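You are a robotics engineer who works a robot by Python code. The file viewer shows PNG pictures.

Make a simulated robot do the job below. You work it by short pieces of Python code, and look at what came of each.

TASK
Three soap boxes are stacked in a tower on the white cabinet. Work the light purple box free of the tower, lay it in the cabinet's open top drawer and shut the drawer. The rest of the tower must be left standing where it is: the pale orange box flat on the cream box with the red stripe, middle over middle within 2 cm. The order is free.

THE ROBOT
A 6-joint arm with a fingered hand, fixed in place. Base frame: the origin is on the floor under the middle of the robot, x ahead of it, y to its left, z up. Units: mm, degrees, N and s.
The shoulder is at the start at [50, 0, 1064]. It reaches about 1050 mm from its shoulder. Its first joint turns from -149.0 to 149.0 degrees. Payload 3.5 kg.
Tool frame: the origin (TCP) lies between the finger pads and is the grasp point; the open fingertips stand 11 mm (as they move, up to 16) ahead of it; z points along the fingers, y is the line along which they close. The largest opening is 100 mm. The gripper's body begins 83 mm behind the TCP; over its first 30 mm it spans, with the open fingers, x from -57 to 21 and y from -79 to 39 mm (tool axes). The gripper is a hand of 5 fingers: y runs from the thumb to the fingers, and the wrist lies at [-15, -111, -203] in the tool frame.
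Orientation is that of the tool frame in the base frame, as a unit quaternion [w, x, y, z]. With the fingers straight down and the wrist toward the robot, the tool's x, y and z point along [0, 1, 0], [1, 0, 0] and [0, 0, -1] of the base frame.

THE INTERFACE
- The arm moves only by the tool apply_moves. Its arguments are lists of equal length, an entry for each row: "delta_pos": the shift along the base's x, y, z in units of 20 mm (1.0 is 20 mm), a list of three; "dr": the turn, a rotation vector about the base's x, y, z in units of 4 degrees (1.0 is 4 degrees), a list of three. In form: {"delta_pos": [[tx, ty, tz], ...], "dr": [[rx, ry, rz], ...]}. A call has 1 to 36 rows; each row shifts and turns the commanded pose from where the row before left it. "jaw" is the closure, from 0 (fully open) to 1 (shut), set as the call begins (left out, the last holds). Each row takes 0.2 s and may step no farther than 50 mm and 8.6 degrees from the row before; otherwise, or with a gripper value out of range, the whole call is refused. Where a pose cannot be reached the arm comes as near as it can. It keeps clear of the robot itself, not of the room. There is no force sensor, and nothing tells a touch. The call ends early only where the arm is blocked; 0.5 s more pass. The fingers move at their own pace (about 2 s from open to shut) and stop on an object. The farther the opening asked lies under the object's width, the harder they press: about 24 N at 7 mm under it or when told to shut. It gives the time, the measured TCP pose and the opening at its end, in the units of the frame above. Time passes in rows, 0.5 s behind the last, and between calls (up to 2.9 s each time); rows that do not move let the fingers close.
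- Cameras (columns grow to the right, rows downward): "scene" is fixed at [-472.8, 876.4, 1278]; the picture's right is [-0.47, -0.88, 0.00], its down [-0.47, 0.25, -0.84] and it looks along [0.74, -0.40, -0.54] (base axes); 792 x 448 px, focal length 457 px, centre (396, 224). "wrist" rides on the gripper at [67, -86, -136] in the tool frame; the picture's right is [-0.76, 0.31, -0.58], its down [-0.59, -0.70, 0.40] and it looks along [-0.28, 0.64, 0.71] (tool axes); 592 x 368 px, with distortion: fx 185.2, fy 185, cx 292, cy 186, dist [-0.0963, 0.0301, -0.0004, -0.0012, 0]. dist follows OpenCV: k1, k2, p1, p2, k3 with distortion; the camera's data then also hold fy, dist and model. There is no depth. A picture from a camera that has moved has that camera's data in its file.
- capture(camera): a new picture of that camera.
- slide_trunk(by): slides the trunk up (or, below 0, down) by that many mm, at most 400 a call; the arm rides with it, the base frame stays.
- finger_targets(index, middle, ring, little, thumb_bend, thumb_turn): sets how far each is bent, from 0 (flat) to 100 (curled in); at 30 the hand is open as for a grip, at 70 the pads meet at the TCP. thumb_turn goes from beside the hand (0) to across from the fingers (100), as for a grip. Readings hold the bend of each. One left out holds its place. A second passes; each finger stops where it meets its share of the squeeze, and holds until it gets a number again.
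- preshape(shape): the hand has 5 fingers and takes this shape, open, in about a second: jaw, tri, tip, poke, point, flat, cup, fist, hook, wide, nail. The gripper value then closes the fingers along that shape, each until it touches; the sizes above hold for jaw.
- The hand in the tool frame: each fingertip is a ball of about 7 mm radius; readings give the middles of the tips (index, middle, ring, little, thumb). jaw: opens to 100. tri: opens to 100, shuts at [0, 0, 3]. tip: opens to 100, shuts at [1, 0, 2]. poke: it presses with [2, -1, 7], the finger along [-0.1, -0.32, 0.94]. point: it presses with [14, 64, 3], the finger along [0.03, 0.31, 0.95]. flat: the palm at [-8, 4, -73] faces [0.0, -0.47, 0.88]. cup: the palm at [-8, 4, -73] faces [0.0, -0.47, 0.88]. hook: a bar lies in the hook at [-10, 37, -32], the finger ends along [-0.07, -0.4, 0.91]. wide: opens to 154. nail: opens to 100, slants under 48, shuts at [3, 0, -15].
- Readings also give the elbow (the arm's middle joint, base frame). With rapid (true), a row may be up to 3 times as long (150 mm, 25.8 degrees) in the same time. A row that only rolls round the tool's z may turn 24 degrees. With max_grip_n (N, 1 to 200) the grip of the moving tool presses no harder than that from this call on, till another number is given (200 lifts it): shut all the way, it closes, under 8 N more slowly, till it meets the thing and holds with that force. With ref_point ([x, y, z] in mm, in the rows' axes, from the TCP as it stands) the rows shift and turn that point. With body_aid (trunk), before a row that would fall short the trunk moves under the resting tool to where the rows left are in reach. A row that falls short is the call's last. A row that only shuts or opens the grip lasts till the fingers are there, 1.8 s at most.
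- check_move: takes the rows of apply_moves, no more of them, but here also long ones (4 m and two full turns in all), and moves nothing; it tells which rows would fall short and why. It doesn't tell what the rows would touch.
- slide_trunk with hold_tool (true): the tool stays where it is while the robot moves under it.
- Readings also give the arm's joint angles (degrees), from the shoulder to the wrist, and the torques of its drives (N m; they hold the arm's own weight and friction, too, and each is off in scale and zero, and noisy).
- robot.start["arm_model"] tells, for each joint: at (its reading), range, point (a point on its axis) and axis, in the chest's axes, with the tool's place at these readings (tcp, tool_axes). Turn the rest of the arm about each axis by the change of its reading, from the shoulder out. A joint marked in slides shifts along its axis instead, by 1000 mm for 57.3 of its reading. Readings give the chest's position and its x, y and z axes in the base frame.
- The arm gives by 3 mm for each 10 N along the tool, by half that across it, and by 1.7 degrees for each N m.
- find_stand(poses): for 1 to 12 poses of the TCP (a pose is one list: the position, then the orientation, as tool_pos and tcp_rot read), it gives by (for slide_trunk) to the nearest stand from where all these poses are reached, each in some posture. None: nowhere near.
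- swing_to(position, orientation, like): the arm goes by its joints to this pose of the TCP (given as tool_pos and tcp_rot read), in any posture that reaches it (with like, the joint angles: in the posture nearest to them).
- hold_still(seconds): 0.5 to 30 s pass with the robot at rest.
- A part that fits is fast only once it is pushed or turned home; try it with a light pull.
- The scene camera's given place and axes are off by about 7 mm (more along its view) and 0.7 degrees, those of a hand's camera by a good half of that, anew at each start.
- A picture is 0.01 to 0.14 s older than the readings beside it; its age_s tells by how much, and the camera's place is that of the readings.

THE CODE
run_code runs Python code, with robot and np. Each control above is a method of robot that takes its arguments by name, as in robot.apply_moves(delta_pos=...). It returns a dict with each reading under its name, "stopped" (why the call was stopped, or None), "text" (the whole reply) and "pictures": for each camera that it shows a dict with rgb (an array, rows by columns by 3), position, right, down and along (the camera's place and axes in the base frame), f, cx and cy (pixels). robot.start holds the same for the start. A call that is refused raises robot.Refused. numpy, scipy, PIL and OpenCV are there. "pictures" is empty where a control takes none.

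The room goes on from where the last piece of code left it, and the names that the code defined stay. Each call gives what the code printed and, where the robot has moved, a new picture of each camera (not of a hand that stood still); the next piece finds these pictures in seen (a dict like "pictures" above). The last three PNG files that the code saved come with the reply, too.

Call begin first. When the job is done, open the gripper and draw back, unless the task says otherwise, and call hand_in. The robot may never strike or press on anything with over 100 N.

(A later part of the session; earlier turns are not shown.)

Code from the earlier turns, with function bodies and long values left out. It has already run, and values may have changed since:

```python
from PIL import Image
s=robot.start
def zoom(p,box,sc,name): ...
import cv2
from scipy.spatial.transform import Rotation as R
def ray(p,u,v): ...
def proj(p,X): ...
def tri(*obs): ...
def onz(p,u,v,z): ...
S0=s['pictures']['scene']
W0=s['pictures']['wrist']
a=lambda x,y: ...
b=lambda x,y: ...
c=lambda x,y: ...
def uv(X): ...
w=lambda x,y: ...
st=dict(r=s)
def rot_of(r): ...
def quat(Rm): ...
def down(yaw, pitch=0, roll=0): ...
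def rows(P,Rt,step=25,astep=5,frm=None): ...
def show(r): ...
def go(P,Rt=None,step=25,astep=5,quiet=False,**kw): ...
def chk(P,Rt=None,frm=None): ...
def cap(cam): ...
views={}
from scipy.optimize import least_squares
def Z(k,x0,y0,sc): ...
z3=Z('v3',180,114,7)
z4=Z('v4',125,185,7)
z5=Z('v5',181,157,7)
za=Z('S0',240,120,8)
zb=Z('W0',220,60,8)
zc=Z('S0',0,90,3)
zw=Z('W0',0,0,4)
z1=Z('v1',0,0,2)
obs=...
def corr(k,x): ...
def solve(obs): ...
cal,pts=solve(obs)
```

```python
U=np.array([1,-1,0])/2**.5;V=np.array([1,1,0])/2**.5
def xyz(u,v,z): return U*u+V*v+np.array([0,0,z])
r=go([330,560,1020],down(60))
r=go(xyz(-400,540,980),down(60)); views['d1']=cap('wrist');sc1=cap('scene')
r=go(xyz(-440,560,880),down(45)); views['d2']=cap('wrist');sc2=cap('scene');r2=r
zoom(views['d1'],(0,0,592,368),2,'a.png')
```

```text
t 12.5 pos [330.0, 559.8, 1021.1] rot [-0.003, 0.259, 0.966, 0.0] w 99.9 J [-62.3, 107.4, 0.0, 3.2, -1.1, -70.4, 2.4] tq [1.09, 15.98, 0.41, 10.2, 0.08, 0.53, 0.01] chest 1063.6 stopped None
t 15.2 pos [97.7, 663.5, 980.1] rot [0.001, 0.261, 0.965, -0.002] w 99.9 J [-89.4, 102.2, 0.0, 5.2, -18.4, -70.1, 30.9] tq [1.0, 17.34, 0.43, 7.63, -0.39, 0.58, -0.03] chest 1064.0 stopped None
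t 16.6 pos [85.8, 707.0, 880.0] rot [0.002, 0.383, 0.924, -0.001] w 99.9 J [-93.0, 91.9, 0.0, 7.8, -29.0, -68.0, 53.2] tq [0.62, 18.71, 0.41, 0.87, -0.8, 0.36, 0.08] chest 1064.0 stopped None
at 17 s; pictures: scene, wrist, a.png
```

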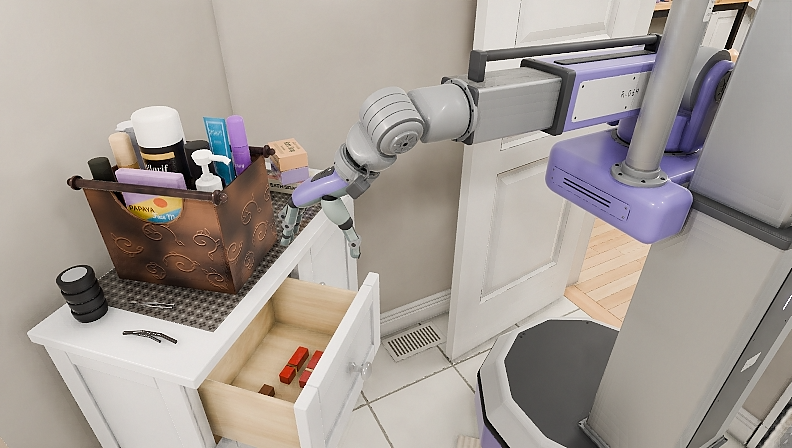

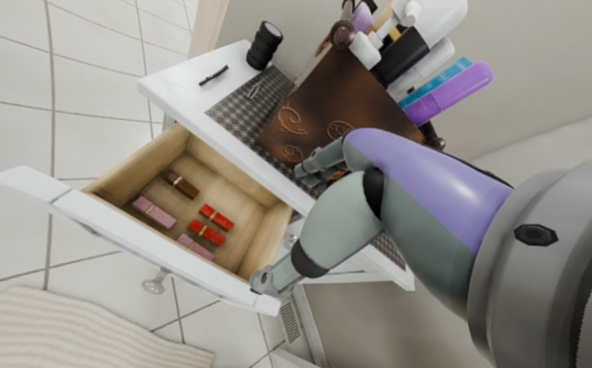

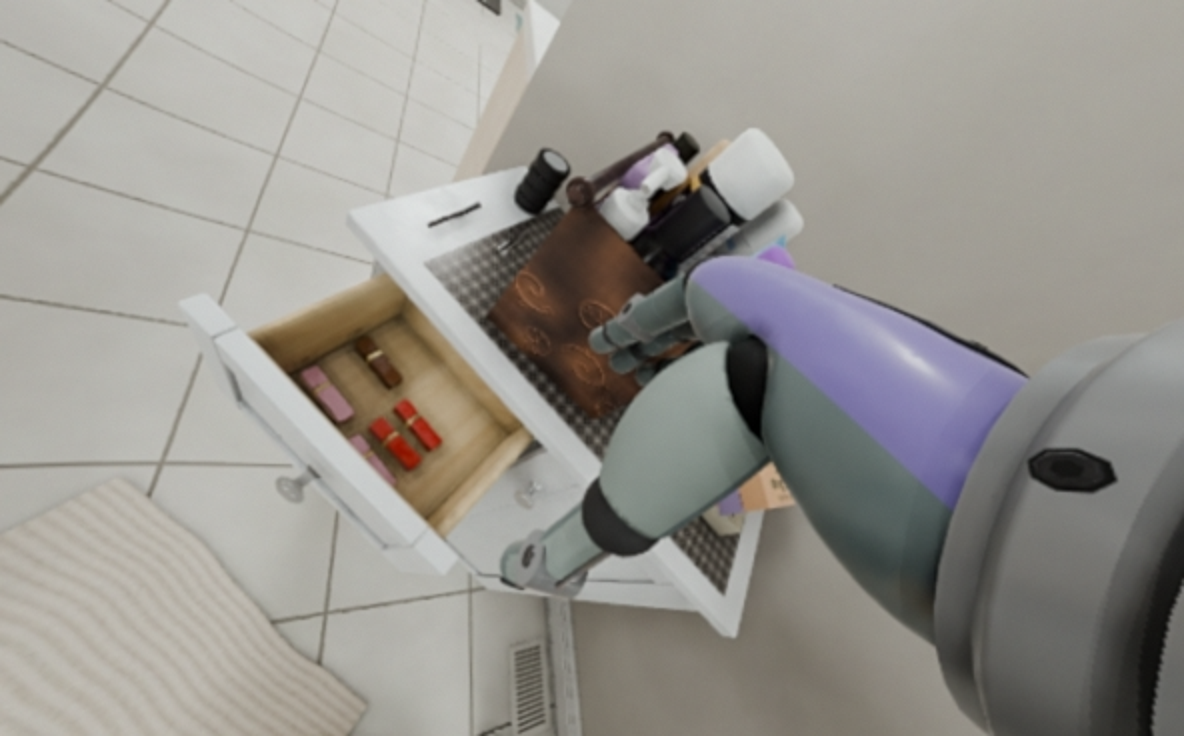

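```python
from PIL import ImageDraw
def tips(r):
    return np.array(r['tool_pos'])+rot_of(r).apply(np.array(r['fingertips']))
def zoomd(p,box,sc,name,pts=(),lines=(),raw=False):
    pc=p if raw else corr(p,cal)
    im=Image.fromarray(np.asarray(p['rgb']).astype(np.uint8)).crop(box)
    im=im.resize((int(im.width*sc),int(im.height*sc)),Image.BICUBIC);d=ImageDraw.Draw(im)
    f=lambda X:(proj(pc,X)+.5-np.array(box[:2]))*sc
    if len(pts):
        for q in f(pts): d.ellipse([q[0]-3,q[1]-3,q[0]+3,q[1]+3],outline=(255,0,0),width=2)
    for A,B in lines:
        q=f(np.linspace(A,B,12)); d.line([tuple(t) for t in q],fill=(0,255,0),width=1)
    im.save(name)
zoomd(views['d2'],(60,100,340,330),4.5,'a.png',tips(r2))
zoomd(sc2,(260,70,480,290),5,'b.png',tips(r2))
zoom(views['d1'],(80,110,300,300),5.5,'c.png')
```

```text
at 17 s; pictures: a.png, b.png, c.png
```

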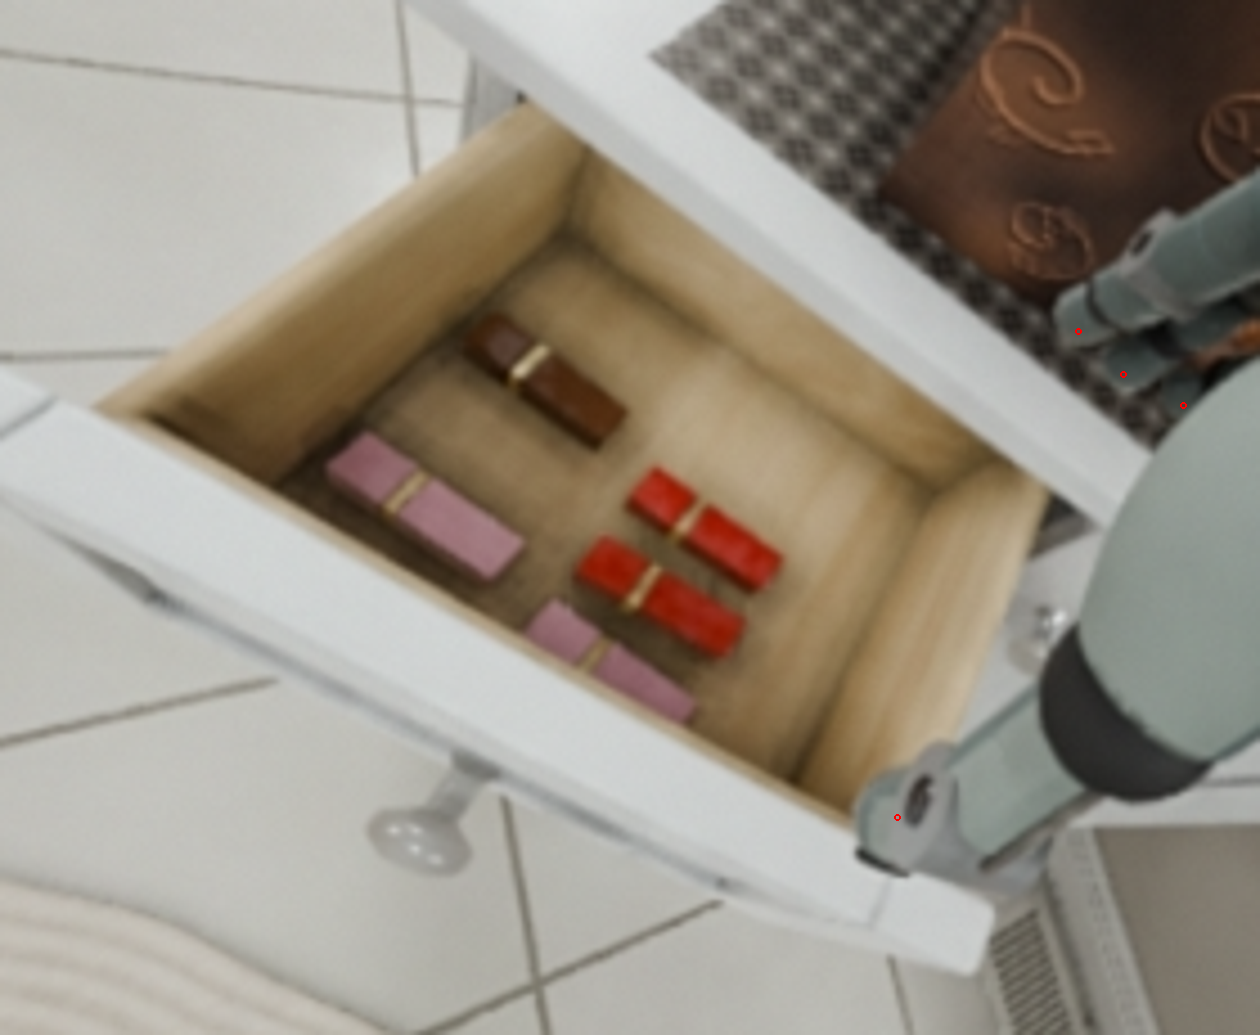

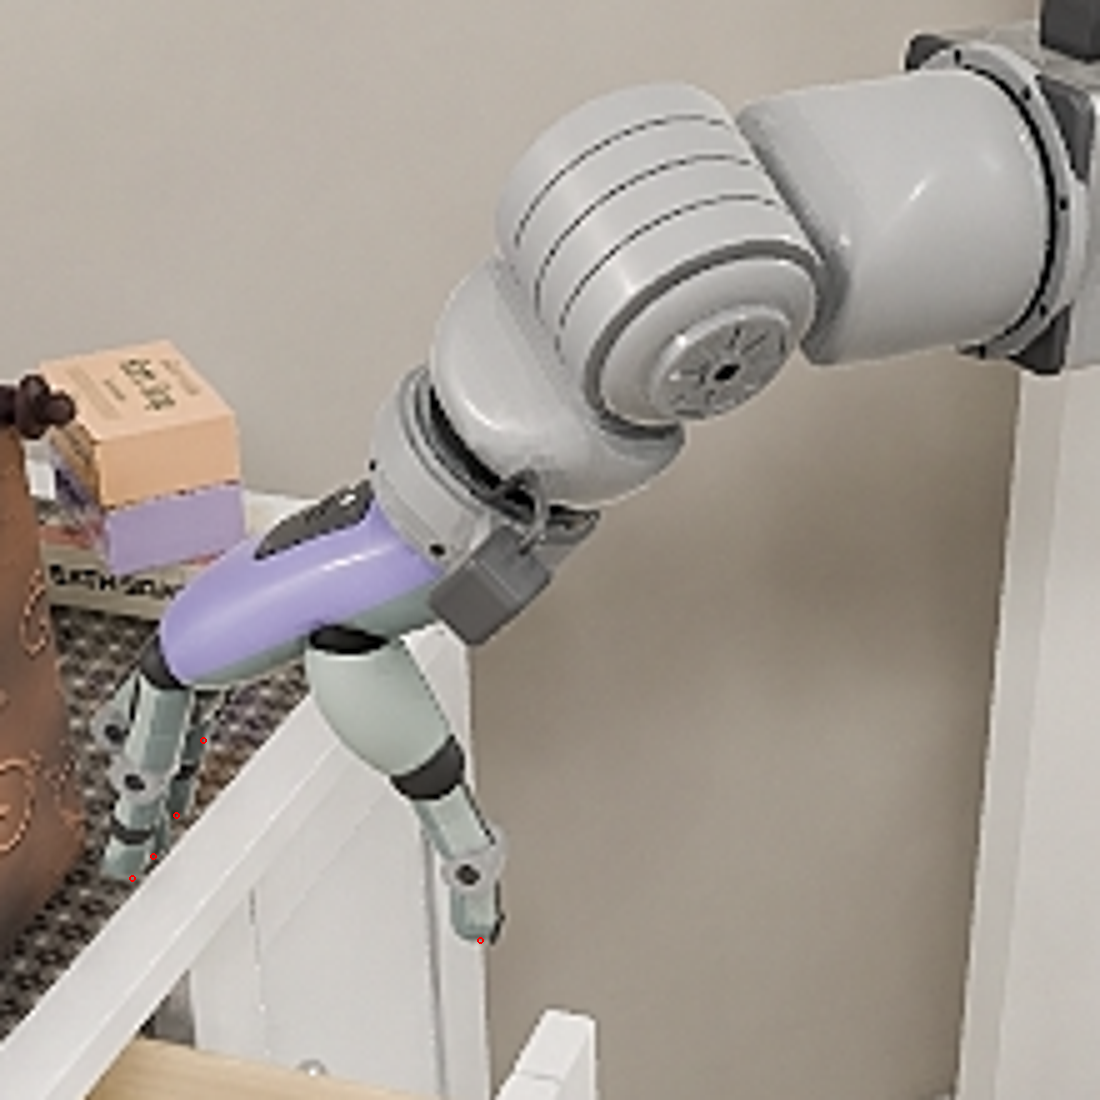

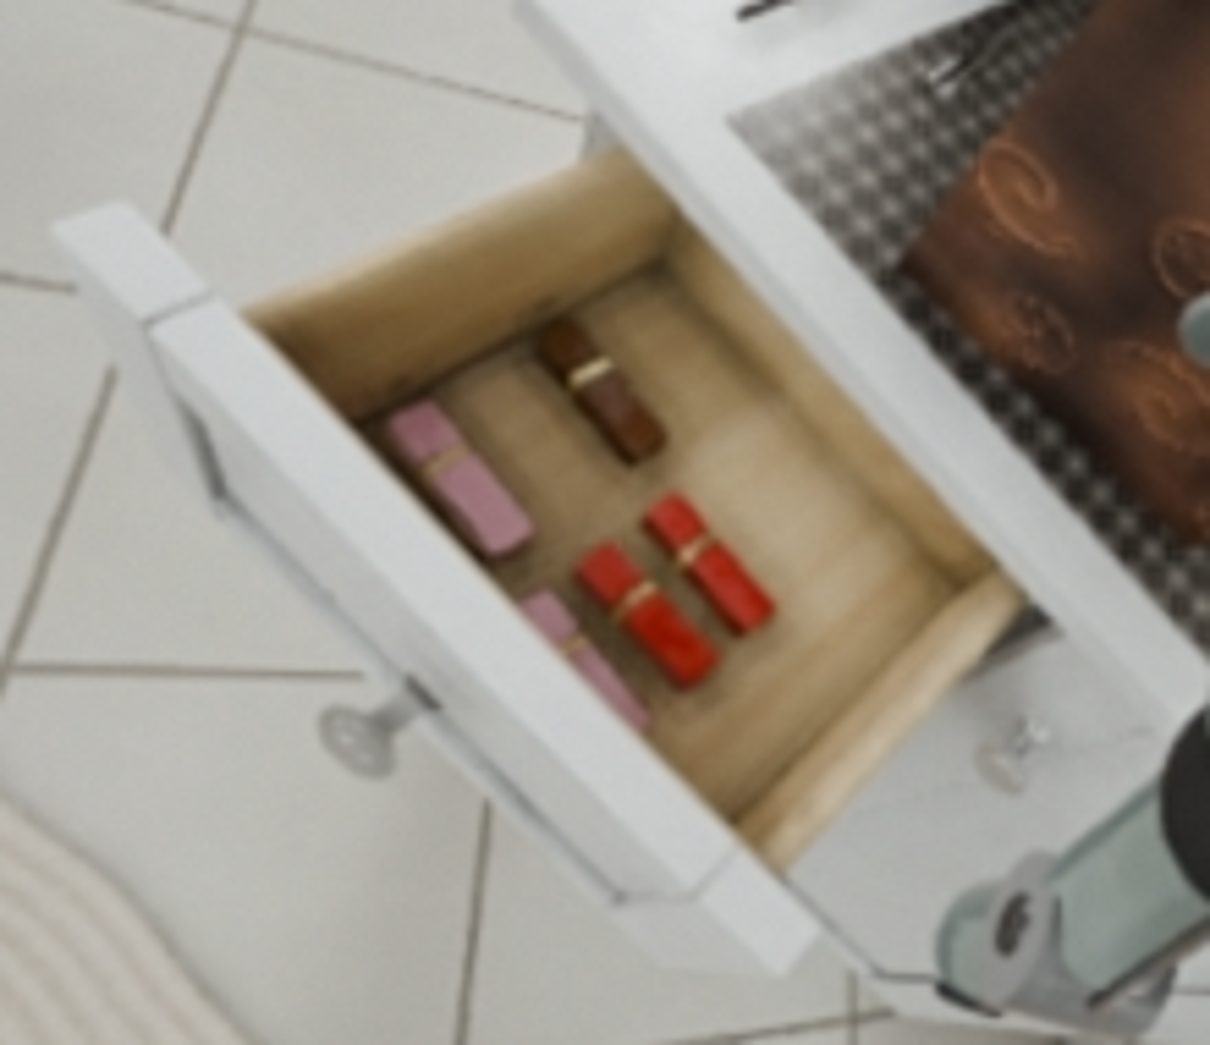

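```python
zd2=Z('d2',60,100,4.5);zd1=Z('d1',80,110,5.5);zv2=Z('v2',0,0,4);zs2=Z('S0',260,70,5)
obs['matFL']+=[zd2(650,55),zd1(725,120),zv2(402,190)]
obs['cabFL']+=[zv2(198,20),zd1(515,5)]
obs.update(
 dBL=[zd2(568,228),zd1(665,258),zw(238,642)],
 dBR=[zd2(932,497),zd1(958,585),zw(697,638),zc(825,697)],
 fRin=[zd2(995,912),zd1(820,932),zc(1108,546),zv2(165,695)],
 fRout=[zd2(975,975),zd1(783,978),zc(1137,551),zv2(85,712)],
 fLin=[zd1(122,202),zc(882,945)],
 fLout=[zd1(48,228),zc(920,960)],
 knob=[zd2(420,840),zd1(355,740),zc(1098,842),zw(528,968)],
 r1g=[zd2(688,518),zd1(695,552),zv2(442,568),zw(543,752),zc(872,828)],
 r2g=[zd2(643,587),zd1(637,600),zv2(360,583),zw(547,803),zc(925,840)],
 brg=[zd2(532,362),zd1(590,373),zv2(400,443),zw(330,735)],
 p1g=[zd2(405,493),zd1(442,463),zv2(225,452)],
 r1BR=[zd2(783,560),zd1(775,605),zc(897,770),zw(622,737)],
 r1BL=[zd2(655,466),zd1(678,492),zv2(443,532),zw(488,740),zc(838,852)],
 sideR=[zc(1072,605),zv2(222,693)],
)
obs.pop('red1')
T2=tips(r2)
known=[(T2[0],zs2(128,862)),(T2[4],zs2(476,922)),(T2[0],zd2(1083,316)),(T2[4],zd2(893,822)),(T2[1],zd2(1125,365)),
       (tips(s)[4],('S0',330+336/2.5-.5,356/2.5-.5)),(tips(s)[0],('S0',330+211/2.5-.5,283/2.5-.5))]
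def solve(obs):
    names=list(obs)
    X0=np.concatenate([tri(*[(views[k],u,v) for k,u,v in obs[n]])[0] for n in names])
    def res(x):
        cs={k:corr(k,x) for k in views};out=[]
        for i,n in enumerate(names):
            for k,u,v in obs[n]: out+=list((proj(cs[k],x[12+3*i:15+3*i])[0]-[u,v])/0.6)
        for X,(k,u,v) in known: out+=list((proj(cs[k],X)[0]-[u,v])/1.0)
        out+=list(x[:3]/0.3)+list(x[3:6]/2.5)+list(x[6:9]/0.5)+list(x[9:12]/6)
        return np.array(out)
    so=least_squares(res,np.r_[np.zeros(12),X0],loss='soft_l1')
    x=so.x;print('cal',x[:12].round(2).tolist())
    cs={k:corr(k,x) for k in views};pts={}
    for i,n in enumerate(names):
        X=x[12+3*i:15+3*i];pts[n]=X
        print(n,X.round(1),uv(X),[(k,round(float(np.linalg.norm(proj(cs[k],X)[0]-[u,v])),1)) for k,u,v in obs[n]])
    print([(k,(proj(cs[k],X)[0]-[u,v]).round(1).tolist()) for X,(k,u,v) in known])
    return x[:12],pts
cal,pts=solve(obs)
```

```text
cal [-0.49, -0.13, -0.26, 4.04, 3.38, 6.19, 0.41, 0.52, -0.37, -1.59, 0.4, -10.59]
oA [394.7 680.8 898.6] [-202.  760.  899.] [('v3', 0.9), ('v4', 0.2), ('v5', 0.3), ('S0', 0.9), ('W0', 0.7)]
oB [394.7 621.7 899.4] [-161.  719.  899.] [('v3', 0.5), ('v4', 1.4), ('v5', 0.7), ('S0', 0.4), ('W0', 1.3)]
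oC [484.6 621.4 899.6] [-97. 782. 900.] [('v3', 1.0), ('v4', 1.2), ('v5', 0.2), ('S0', 0.3), ('W0', 0.7)]
oD [485.  681.5 898.5] [-139.  825.  898.] [('v3', 0.4), ('v4', 0.4), ('v5', 0.2), ('S0', 0.4), ('W0', 0.6)]
obA [393.8 679.7 867.9] [-202.  759.  868.] [('v5', 0.5), ('S0', 0.7), ('W0', 0.3)]
obB [394.4 621.6 869.1] [-161.  718.  869.] [('v3', 0.3), ('v5', 0.4), ('S0', 0.3), ('W0', 0.6)]
pA [394.2 680.7 836.6] [-203.  760.  837.] [('v5', 0.6), ('S0', 0.4), ('W0', 0.7)]
pB [394.6 621.9 837.4] [-161.  719.  837.] [('v3', 0.4), ('v5', 0.9), ('S0', 0.3), ('W0', 0.6)]
cFL [386.1 640.1 804.4] [-180.  726.  804.] [('v3', 0.1), ('v5', 0.1), ('S0', 0.1), ('W0', 0.3)]
cFR [428.6 598.2 805.5] [-120.  726.  805.] [('v3', 0.2), ('v5', 0.5), ('S0', 0.1), ('W0', 0.5)]
matFR [414.4 531.2 805. ] [-83. 669. 805.] [('S0', 0.5), ('W0', 1.0), ('v5', 0.8), ('v2', 0.6)]
matBR [592.7 710.  800.3] [-83. 921. 800.] [('v5', 0.2), ('v3', 0.2)]
matFL [ 62.2 884.8 799.9] [-582.  670.  800.] [('S0', 0.3), ('W0', 0.9), ('v1', 0.5), ('d2', 0.3), ('d1', 0.9), ('v2', 0.3)]
cabFL [-12.1 921.2 795.5] [-660.  643.  795.] [('S0', 0.4), ('v1', 1.3), ('v2', 1.4), ('d1', 3.3)]
bbot [251.7 736.4 808.4] [-343.  699.  808.] [('W0', 0.5), ('v1', 0.6), ('v2', 0.4), ('v5', 0.2)]
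dBL [ 71.3 933.5 620. ] [-610.  711.  620.] [('d2', 0.4), ('d1', 1.0), ('W0', 1.9)]
dBR [236.  770.2 616.6] [-378.  711.  617.] [('d2', 0.8), ('d1', 1.5), ('W0', 0.6), ('S0', 0.1)]
fRin [112.6 612.6 774.9] [-354.  513.  775.] [('d2', 0.6), ('d1', 0.9), ('S0', 0.1), ('v2', 0.2)]
fRout [102.3 600.8 773.5] [-352.  497.  774.] [('d2', 1.5), ('d1', 1.1), ('S0', 1.1), ('v2', 0.9)]
fLin [-92.6 816.4 776.3] [-643.  512.  776.] [('d1', 0.1), ('S0', 0.1)]
fLout [-104.9  804.6  773.8] [-643.  495.  774.] [('d1', 0.4), ('S0', 0.4)]
knob [-16.6 682.2 688. ] [-494.  471.  688.] [('d2', 0.7), ('d1', 1.0), ('S0', 0.2), ('W0', 0.7)]
r1g [ 98.6 777.4 631.1] [-480.  619.  631.] [('d2', 0.6), ('d1', 0.8), ('v2', 0.8), ('W0', 0.6), ('S0', 0.6)]
r2g [ 73.1 751.4 633.3] [-480.  583.  633.] [('d2', 0.8), ('d1', 0.2), ('v2', 0.2), ('W0', 0.2), ('S0', 1.5)]
brg [ 44.7 856.8 633.1] [-574.  637.  633.] [('d2', 0.2), ('d1', 0.6), ('v2', 0.2), ('W0', 0.2)]
p1g [ -6.6 806.5 629.1] [-575.  566.  629.] [('d2', 0.4), ('d1', 1.0), ('v2', 0.9)]
r1BR [135.4 750.4 632.2] [-435.  626.  632.] [('d2', 0.6), ('d1', 1.2), ('S0', 0.3), ('W0', 0.4)]
r1BL [ 87.6 802.2 634.5] [-505.  629.  635.] [('d2', 0.2), ('d1', 0.6), ('v2', 1.1), ('W0', 0.4), ('S0', 0.5)]
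sideR [107.2 631.  740.2] [-370.  522.  740.] [('S0', 4.6), ('v2', 0.5)]
[('S0', [0.7, -1.1]), ('S0', [-0.2, -0.9]), ('d2', [0.1, 2.2]), ('d2', [1.2, -1.3]), ('d2', [0.8, 1.1]), ('S0', [-0.5, 0.7]), ('S0', [1.5, 2.5])]
at 17 s; pictures: none, as the robot has not moved
```

```python
Sc=corr('S0',cal)
P=np.array([-10,680,940.])
ctr=P+np.array([0,0,90.])
xx=Sc['position']-ctr;xx/=np.linalg.norm(xx)
yy=np.cross([0,0,-1.],xx);yy/=np.linalg.norm(yy);zz=np.cross(xx,yy)
Rp=R.from_matrix(np.stack([xx,yy,zz],1));print(xx,yy,zz)
go(xyz(-440,520,940),None)
chk(P,Rp)
r=go(P,Rp,jaw=0.41); r=robot.hold_still(seconds=1);st['r']=r;rp=r;show(r);print(r['fingertips'],r['bend'])
scp=cap('scene')
def rectify(p,O,ex,ey,xr,yr,sc,name,grid=20,pts=()):
    pc=corr(p,cal)
    xs=np.arange(xr[0],xr[1],1/sc);ys=np.arange(yr[0],yr[1],1/sc)
    G=np.array(O)+xs[None,:,None]*np.array(ex)+ys[:,None,None]*np.array(ey)
    q=proj(pc,G.reshape(-1,3)).reshape(len(ys),len(xs),2).astype(np.float32)
    im=Image.fromarray(cv2.remap(np.asarray(p['rgb']).astype(np.uint8),q[...,0],q[...,1],cv2.INTER_CUBIC));d=ImageDraw.Draw(im,'RGBA')
    for x in range(int(np.ceil(xr[0]/grid))*grid,xr[1],grid):
        d.line([((x-xr[0])*sc,0),((x-xr[0])*sc,im.height)],fill=(0,255,0,70));d.text(((x-xr[0])*sc+2,2),str(x),fill=(255,0,0,255))
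    for y in range(int(np.ceil(yr[0]/grid))*grid,yr[1],grid):
        d.line([(0,(y-yr[0])*sc),(im.width,(y-yr[0])*sc)],fill=(0,255,0,70));d.text((2,(y-yr[0])*sc+2),str(y),fill=(255,0,0,255))
    for x,y in pts:
        a_,b_=(x-xr[0])*sc,(y-yr[0])*sc;d.ellipse([a_-3,b_-3,a_+3,b_+3],outline=(255,0,0,255),width=2)
    im.save(name)
M=rot_of(r).as_matrix()
rectify(scp,np.array(r['tool_pos'])-10*M[:,0],M[:,1],M[:,2],(-200,100),(-280,30),3.5,'a.png',pts=[t[1:] for t in r['fingertips']]+[(-111,-203)])
```

```text
[-0.82332541  0.35394369  0.44368811] [0.39494654 0.9187041  0.        ] [-0.40761809  0.17523308 -0.89618127]
t 17.9 pos [57.0, 678.2, 938.9] rot [0.003, 0.382, 0.924, -0.001] w 99.9 J [-96.0, 97.7, 0.0, 6.6, -29.1, -74.5, 52.9] tq [0.9, 18.47, 0.59, 5.05, -0.63, 0.29, 0.02] chest 1064.0 stopped None
every row is in reach
fingertips at the last pose, as now bent (base frame): [[6.0, 733.0, 944.0], [19.0, 730.0, 932.0], [35.0, 723.0, 928.0], [54.0, 710.0, 940.0], [-34.0, 628.0, 938.0]]
t 19.7 pos [-10.6, 681.0, 942.0] rot [-0.226, 0.197, 0.953, 0.048] w 59.6 J [-90.9, 95.7, 0.0, 3.3, 5.9, -51.3, 31.5] tq [1.02, 16.53, 0.19, 4.01, 0.15, 0.7, 0.05] chest 1064.0 stopped None
t 20.7 pos [-10.4, 681.0, 941.8] rot [-0.226, 0.197, 0.953, 0.048] w 60.2 J [-90.9, 95.7, 0.0, 3.3, 5.8, -51.3, 31.6] tq [0.31, 17.11, 0.39, 4.08, 0.04, 0.69, 0.01] chest 1064.0 stopped None
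[[6.4, 36.8, 3.5], [-10.4, 37.2, 4.4], [-27.4, 37.9, 0.1], [-42.9, 38.4, -14.0], [-0.4, -36.6, 3.0]] [46.0, 46.0, 46.0, 46.0, 46.0, 100.0]
at 21 s; pictures: scene, wrist, a.png
```

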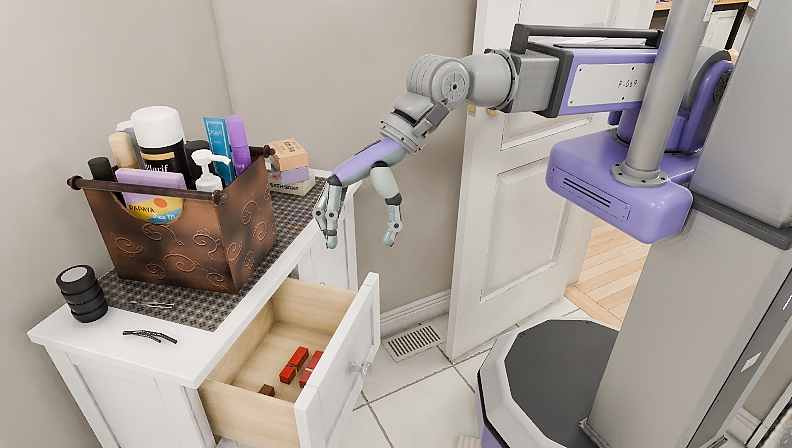

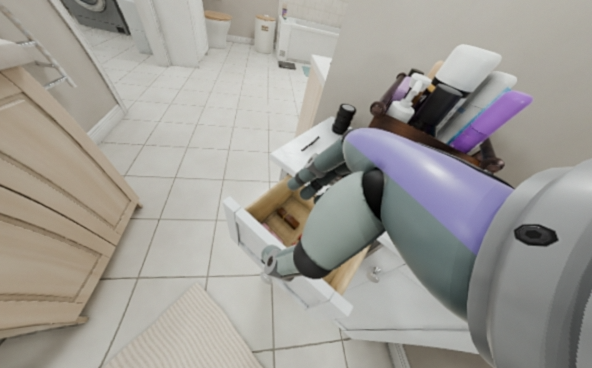

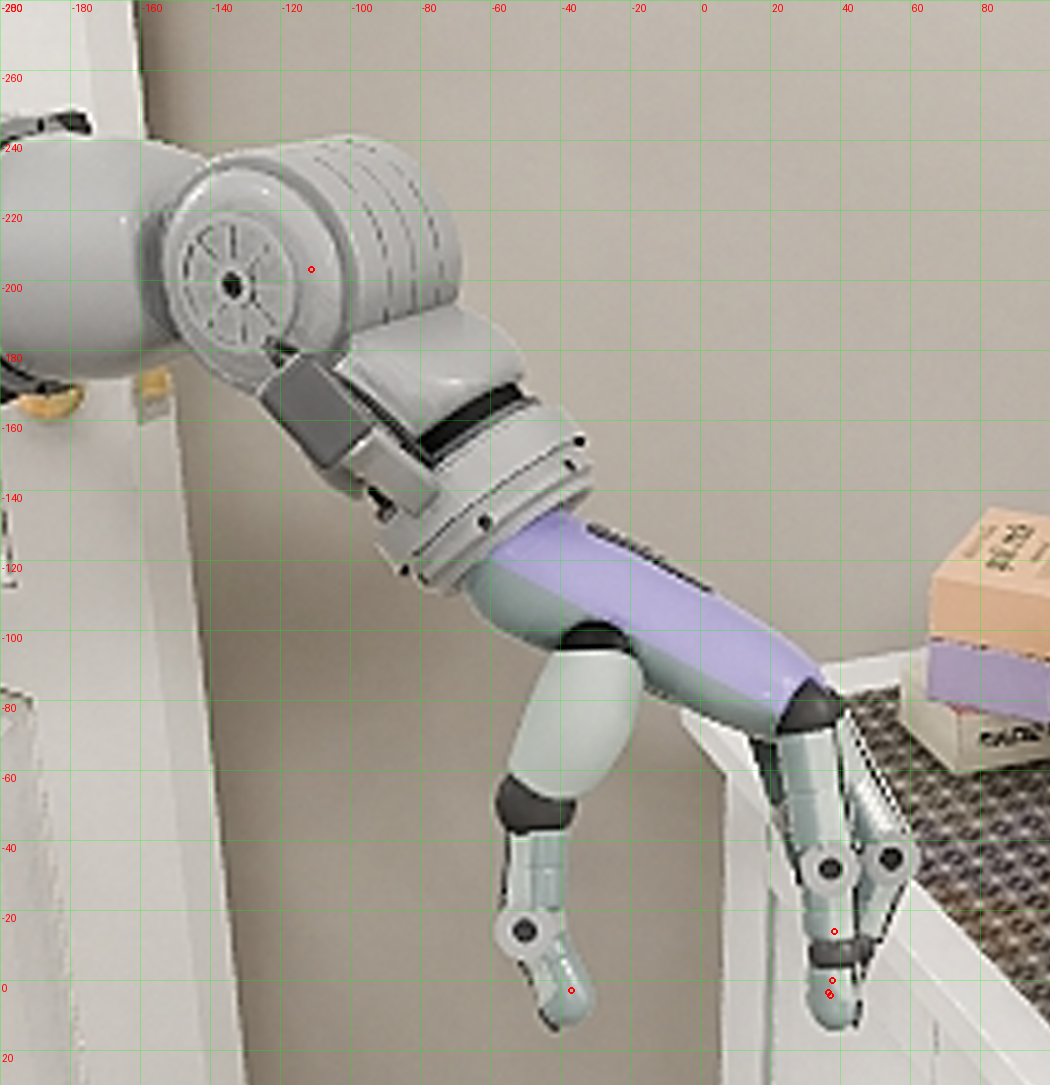

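```python
for sh,n in (('tip','a'),('nail','b')):
    robot.preshape(shape=sh)
    r=robot.apply_moves(delta_pos=[[0,0,0]]*4,dr=[[0,0,0]]*4,jaw=0.41);st['r']=r;print(sh,r['width'],r['fingertips'],r['bend'])
    M=rot_of(r).as_matrix()
    rectify(cap('scene'),np.array(r['tool_pos'])-5*M[:,0],M[:,1],M[:,2],(-100,100),(-140,30),4.5,n+'.png',pts=[t[1:] for t in r['fingertips']])
robot.preshape(shape='tri')
r=robot.apply_moves(delta_pos=[[0,0,0]]*4,dr=[[0,0,0]]*4,jaw=0.41);st['r']=r;print('tri',r['width'],r['fingertips'],r['bend'])
rectify(cap('scene'),np.array(r['tool_pos'])-5*M[:,0],M[:,1],M[:,2],(-100,100),(-140,30),4.5,'c.png',pts=[t[1:] for t in r['fingertips']])
```

```text
tip 59.4 [[0.3, 36.2, 3.7], [-8.6, -11.9, -31.9], [-24.4, -17.1, -41.4], [-33.6, -16.4, -48.0], [-0.1, -36.4, 2.8]] [45.0, 91.0, 94.0, 95.0, 46.0, 100.0]
nail 59.0 [[-0.2, 36.0, -6.7], [-8.6, -11.9, -31.9], [-24.4, -17.1, -41.4], [-32.5, -16.3, -48.6], [0.8, -37.0, -7.3]] [51.0, 91.0, 94.0, 96.0, 37.0, 100.0]
tri 59.2 [[9.4, 36.6, 4.3], [-8.6, 37.4, 3.2], [-24.4, -17.1, -41.4], [-33.6, -14.7, -47.4], [0.2, -37.4, 2.7]] [46.0, 46.0, 94.0, 95.0, 46.0, 100.0]
at 30 s; pictures: scene, wrist, a.png, b.png, c.png
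```

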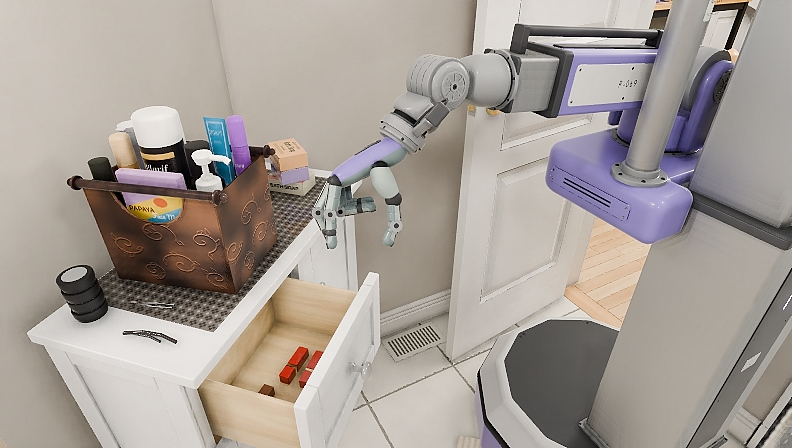

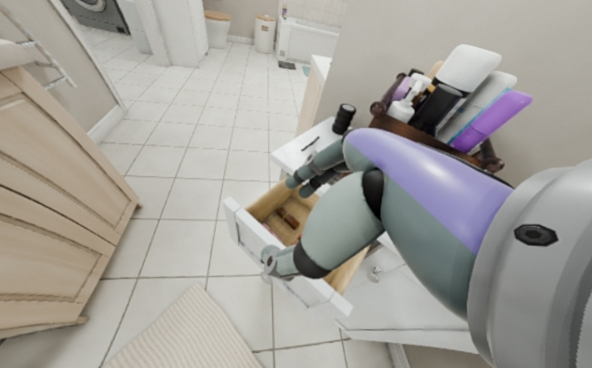

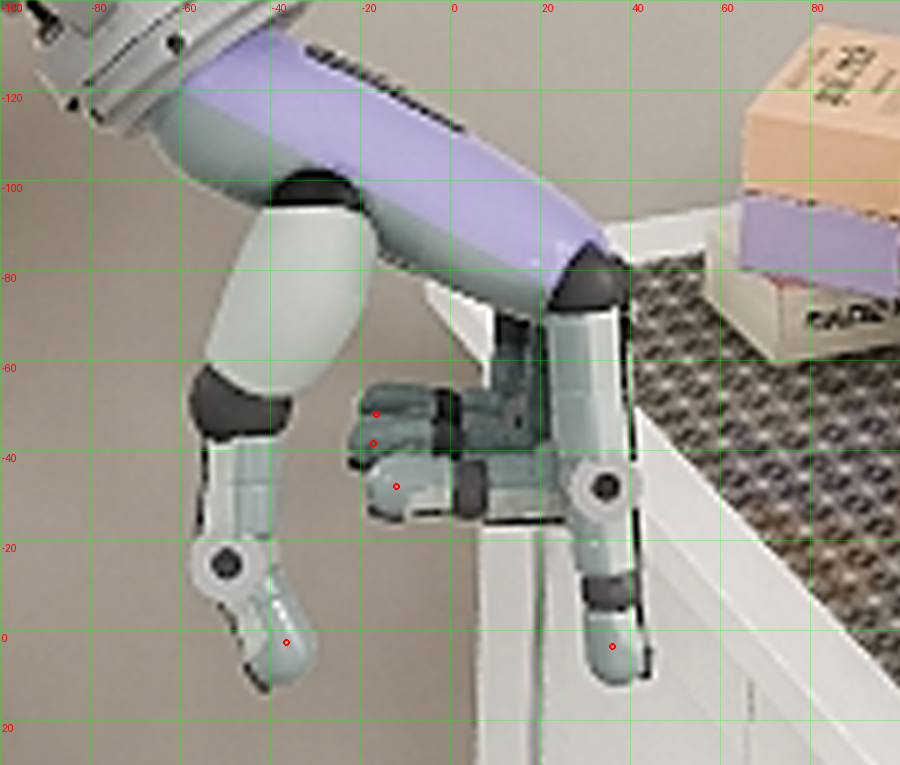

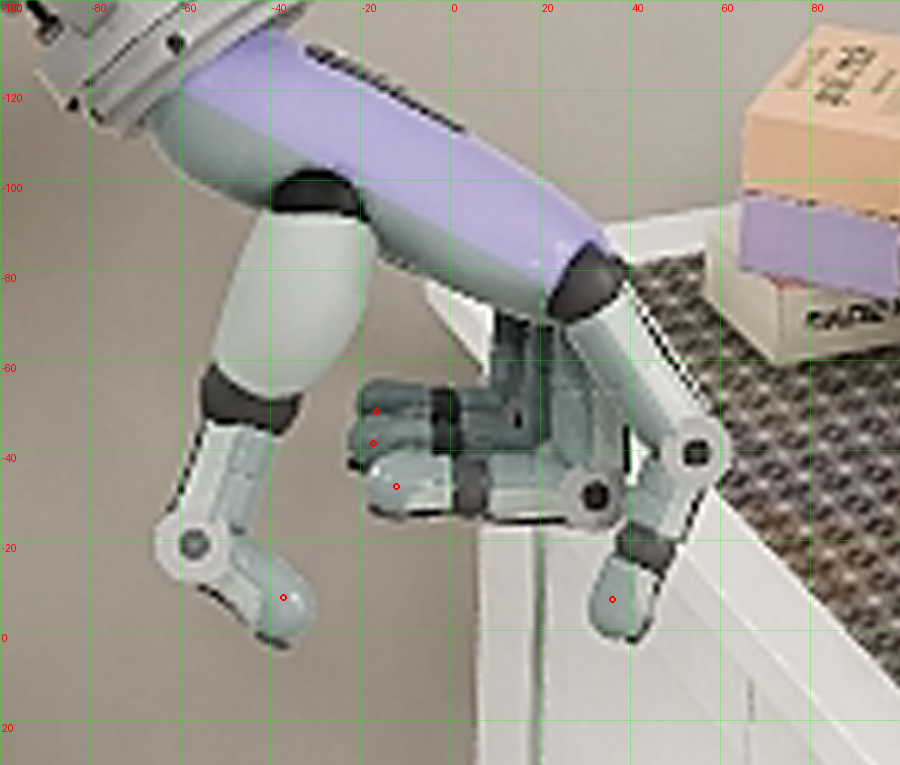

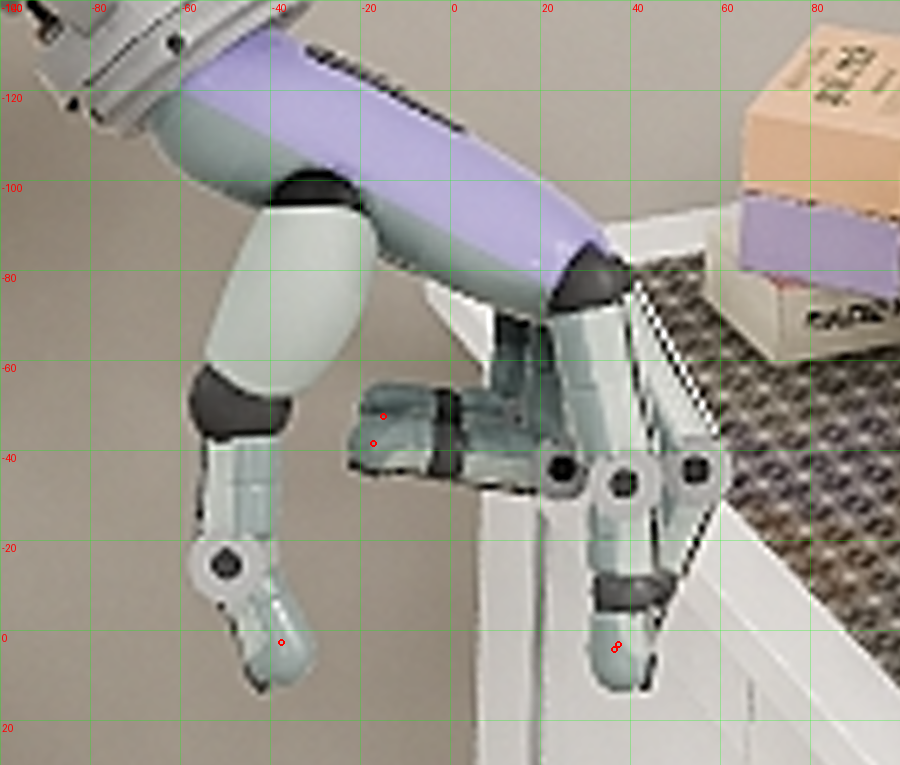

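```python
go(xyz(-440,520,1000),down(55),jaw=0.17)
go([330,560,1010],down(75))
r=go([439.6,651.4,950],down(90))
r=go([439.6,651.4,925],down(90),step=8)
print(r['fingertips'])
def boxlines(c,yaw,L,W,z0,z1):
    e1=np.array([np.cos(np.radians(yaw)),np.sin(np.radians(yaw)),0]);e2=np.array([-e1[1],e1[0],0])
    cs=[np.array([c[0],c[1],0])+a*L/2*e1+b*W/2*e2 for a,b in((-1,-1),(1,-1),(1,1),(-1,1))];ls=[]
    for i in range(4):
        for z in (z0,z1): ls.append((cs[i]+[0,0,z],cs[(i+1)%4]+[0,0,z]))
        ls.append((cs[i]+[0,0,z0],cs[i]+[0,0,z1]))
    return ls
OL=boxlines((439.6,651.4),0,90,59.5,869,900)
views['h1']=cap('wrist');sc=cap('scene')
zoomd(views['h1'],(170,140,350,320),5,'a.png',tips(r),OL)
zoomd(sc,(240,90,360,210),8,'b.png',tips(r),OL)
```

```text
t 32.1 pos [56.1, 678.4, 1000.2] rot [-0.001, 0.297, 0.955, -0.001] w 83.1 J [-94.4, 103.7, 0.0, 6.5, -23.0, -74.6, 39.6] tq [0.03, 18.46, 0.26, 8.53, -0.64, 0.4, 0.0] chest 1064.0 stopped None
t 35.0 pos [330.1, 558.7, 1008.6] rot [-0.003, 0.131, 0.991, -0.001] w 83.1 J [-59.1, 106.0, 0.0, 3.4, 10.2, -70.3, -16.0] tq [-0.01, 16.98, 0.24, 9.68, 0.16, 0.6, 0.09] chest 1065.1 stopped None
t 36.8 pos [439.5, 651.3, 951.1] rot [0.003, 0.001, 1.0, 0.001] w 83.1 J [-53.2, 97.7, 0.0, 11.3, 22.6, -67.8, -39.7] tq [0.03, 20.08, 0.43, 5.45, 0.5, 0.49, 0.11] chest 1065.1 stopped None
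t 38.2 pos [440.5, 652.3, 924.9] rot [0.0, -0.002, 1.0, 0.002] w 83.1 J [-53.0, 95.4, 0.0, 11.2, 23.8, -66.0, -41.3] tq [0.39, 20.8, 0.39, 3.35, 0.51, 0.41, 0.07] chest 1065.1 stopped None
[[9.0, 48.1, 1.7], [-8.0, 50.2, 4.1], [-24.4, -17.1, -41.4], [-32.4, -14.8, -48.0], [0.0, -49.6, 2.8]]
at 38 s; pictures: scene, wrist, a.png, b.png
```

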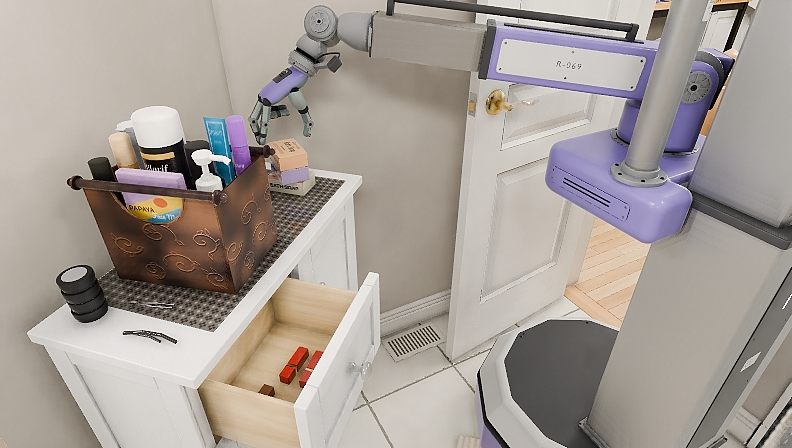

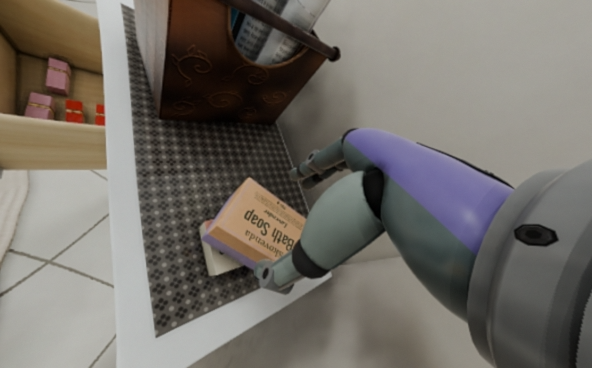

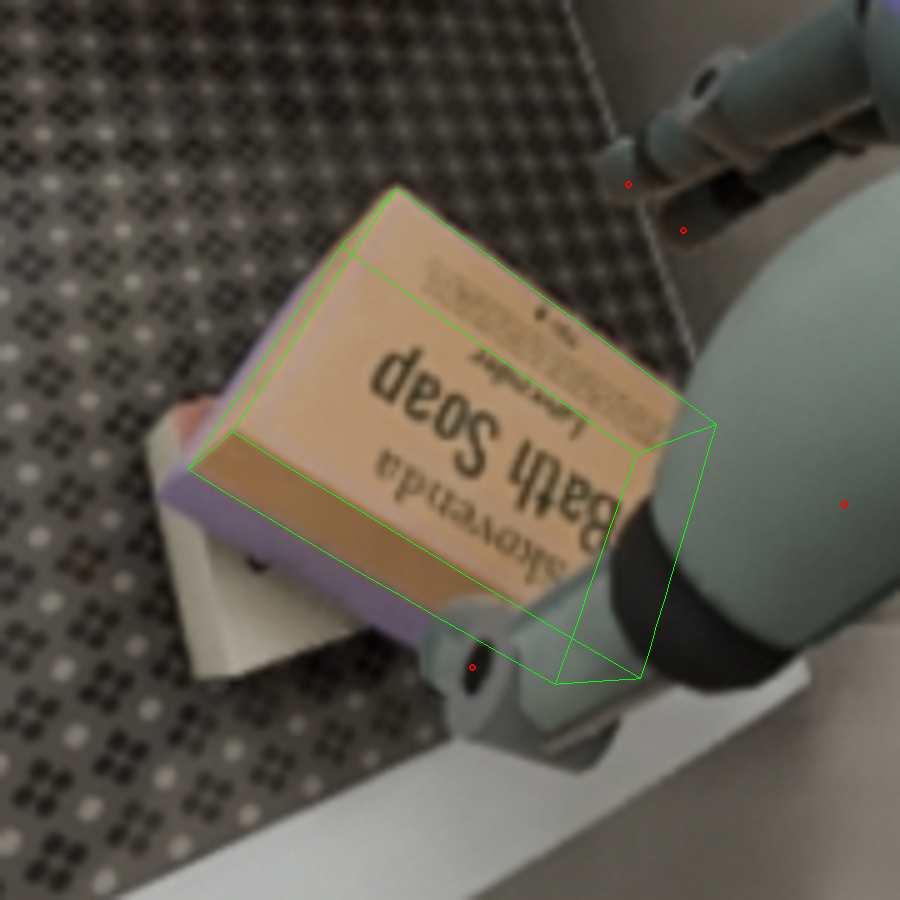

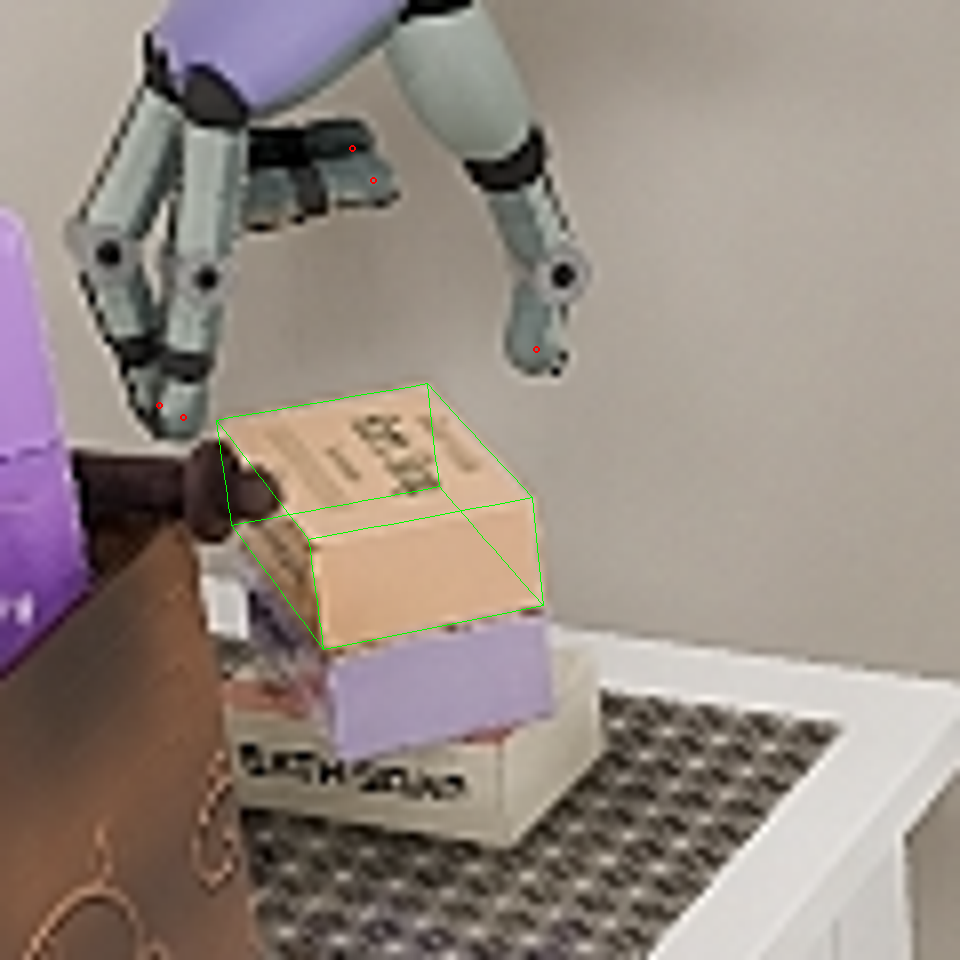

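```python
r=go([439.6,651.4,889],down(90),step=6)
sc=cap('scene');zoomd(sc,(240,100,360,220),8,'a.png',tips(r),OL)
def jaw(j,n=6,**kw):
    r=robot.apply_moves(delta_pos=[[0,0,0]]*n,dr=[[0,0,0]]*n,jaw=j,**kw);st['r']=r;show(r);print(r['fingertips'],r['bend']);return r
r=jaw(0.35,3,max_grip_n=10)
r=jaw(0.6,6)
sc=cap('scene');zoomd(sc,(240,100,360,220),8,'b.png',tips(r),OL)
zoomd(cap('wrist'),(170,120,350,300),5,'c.png',tips(r),OL)
```

```text
t 40.3 pos [438.8, 650.5, 887.8] rot [0.002, 0.002, 1.0, 0.0] w 83.1 J [-53.2, 92.4, 0.0, 11.0, 23.5, -63.1, -41.9] tq [0.27, 21.04, 0.28, 1.23, 0.43, 0.31, 0.12] chest 1065.1 stopped None
t 42.1 pos [438.6, 650.5, 887.7] rot [0.002, 0.002, 1.0, 0.0] w 64.0 J [-53.2, 92.4, 0.0, 11.0, 23.5, -63.1, -41.9] tq [0.43, 20.7, 0.51, 1.7, 0.56, 0.4, 0.02] chest 1065.1 stopped None
[[8.6, 38.7, 3.7], [-9.9, 38.1, 4.1], [-24.4, -17.1, -41.4], [-33.6, -16.1, -48.6], [0.2, -40.1, 2.9]] [44.0, 44.0, 93.0, 96.0, 44.0, 99.0]
t 44.0 pos [438.5, 650.6, 887.9] rot [0.002, 0.002, 1.0, -0.001] w 54.5 J [-53.2, 92.5, 0.0, 11.0, 23.4, -63.1, -41.8] tq [0.59, 20.13, 0.52, 1.44, 0.42, 0.31, 0.01] chest 1065.1 stopped None
[[9.2, 34.7, 4.2], [-9.2, 33.3, 3.7], [-22.7, -20.7, -52.8], [-32.1, -16.9, -61.5], [-0.1, -36.9, 2.7]] [49.0, 49.0, 100.0, 100.0, 48.0, 100.0]
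at 44 s; pictures: scene, wrist, a.png, b.png, c.png
```

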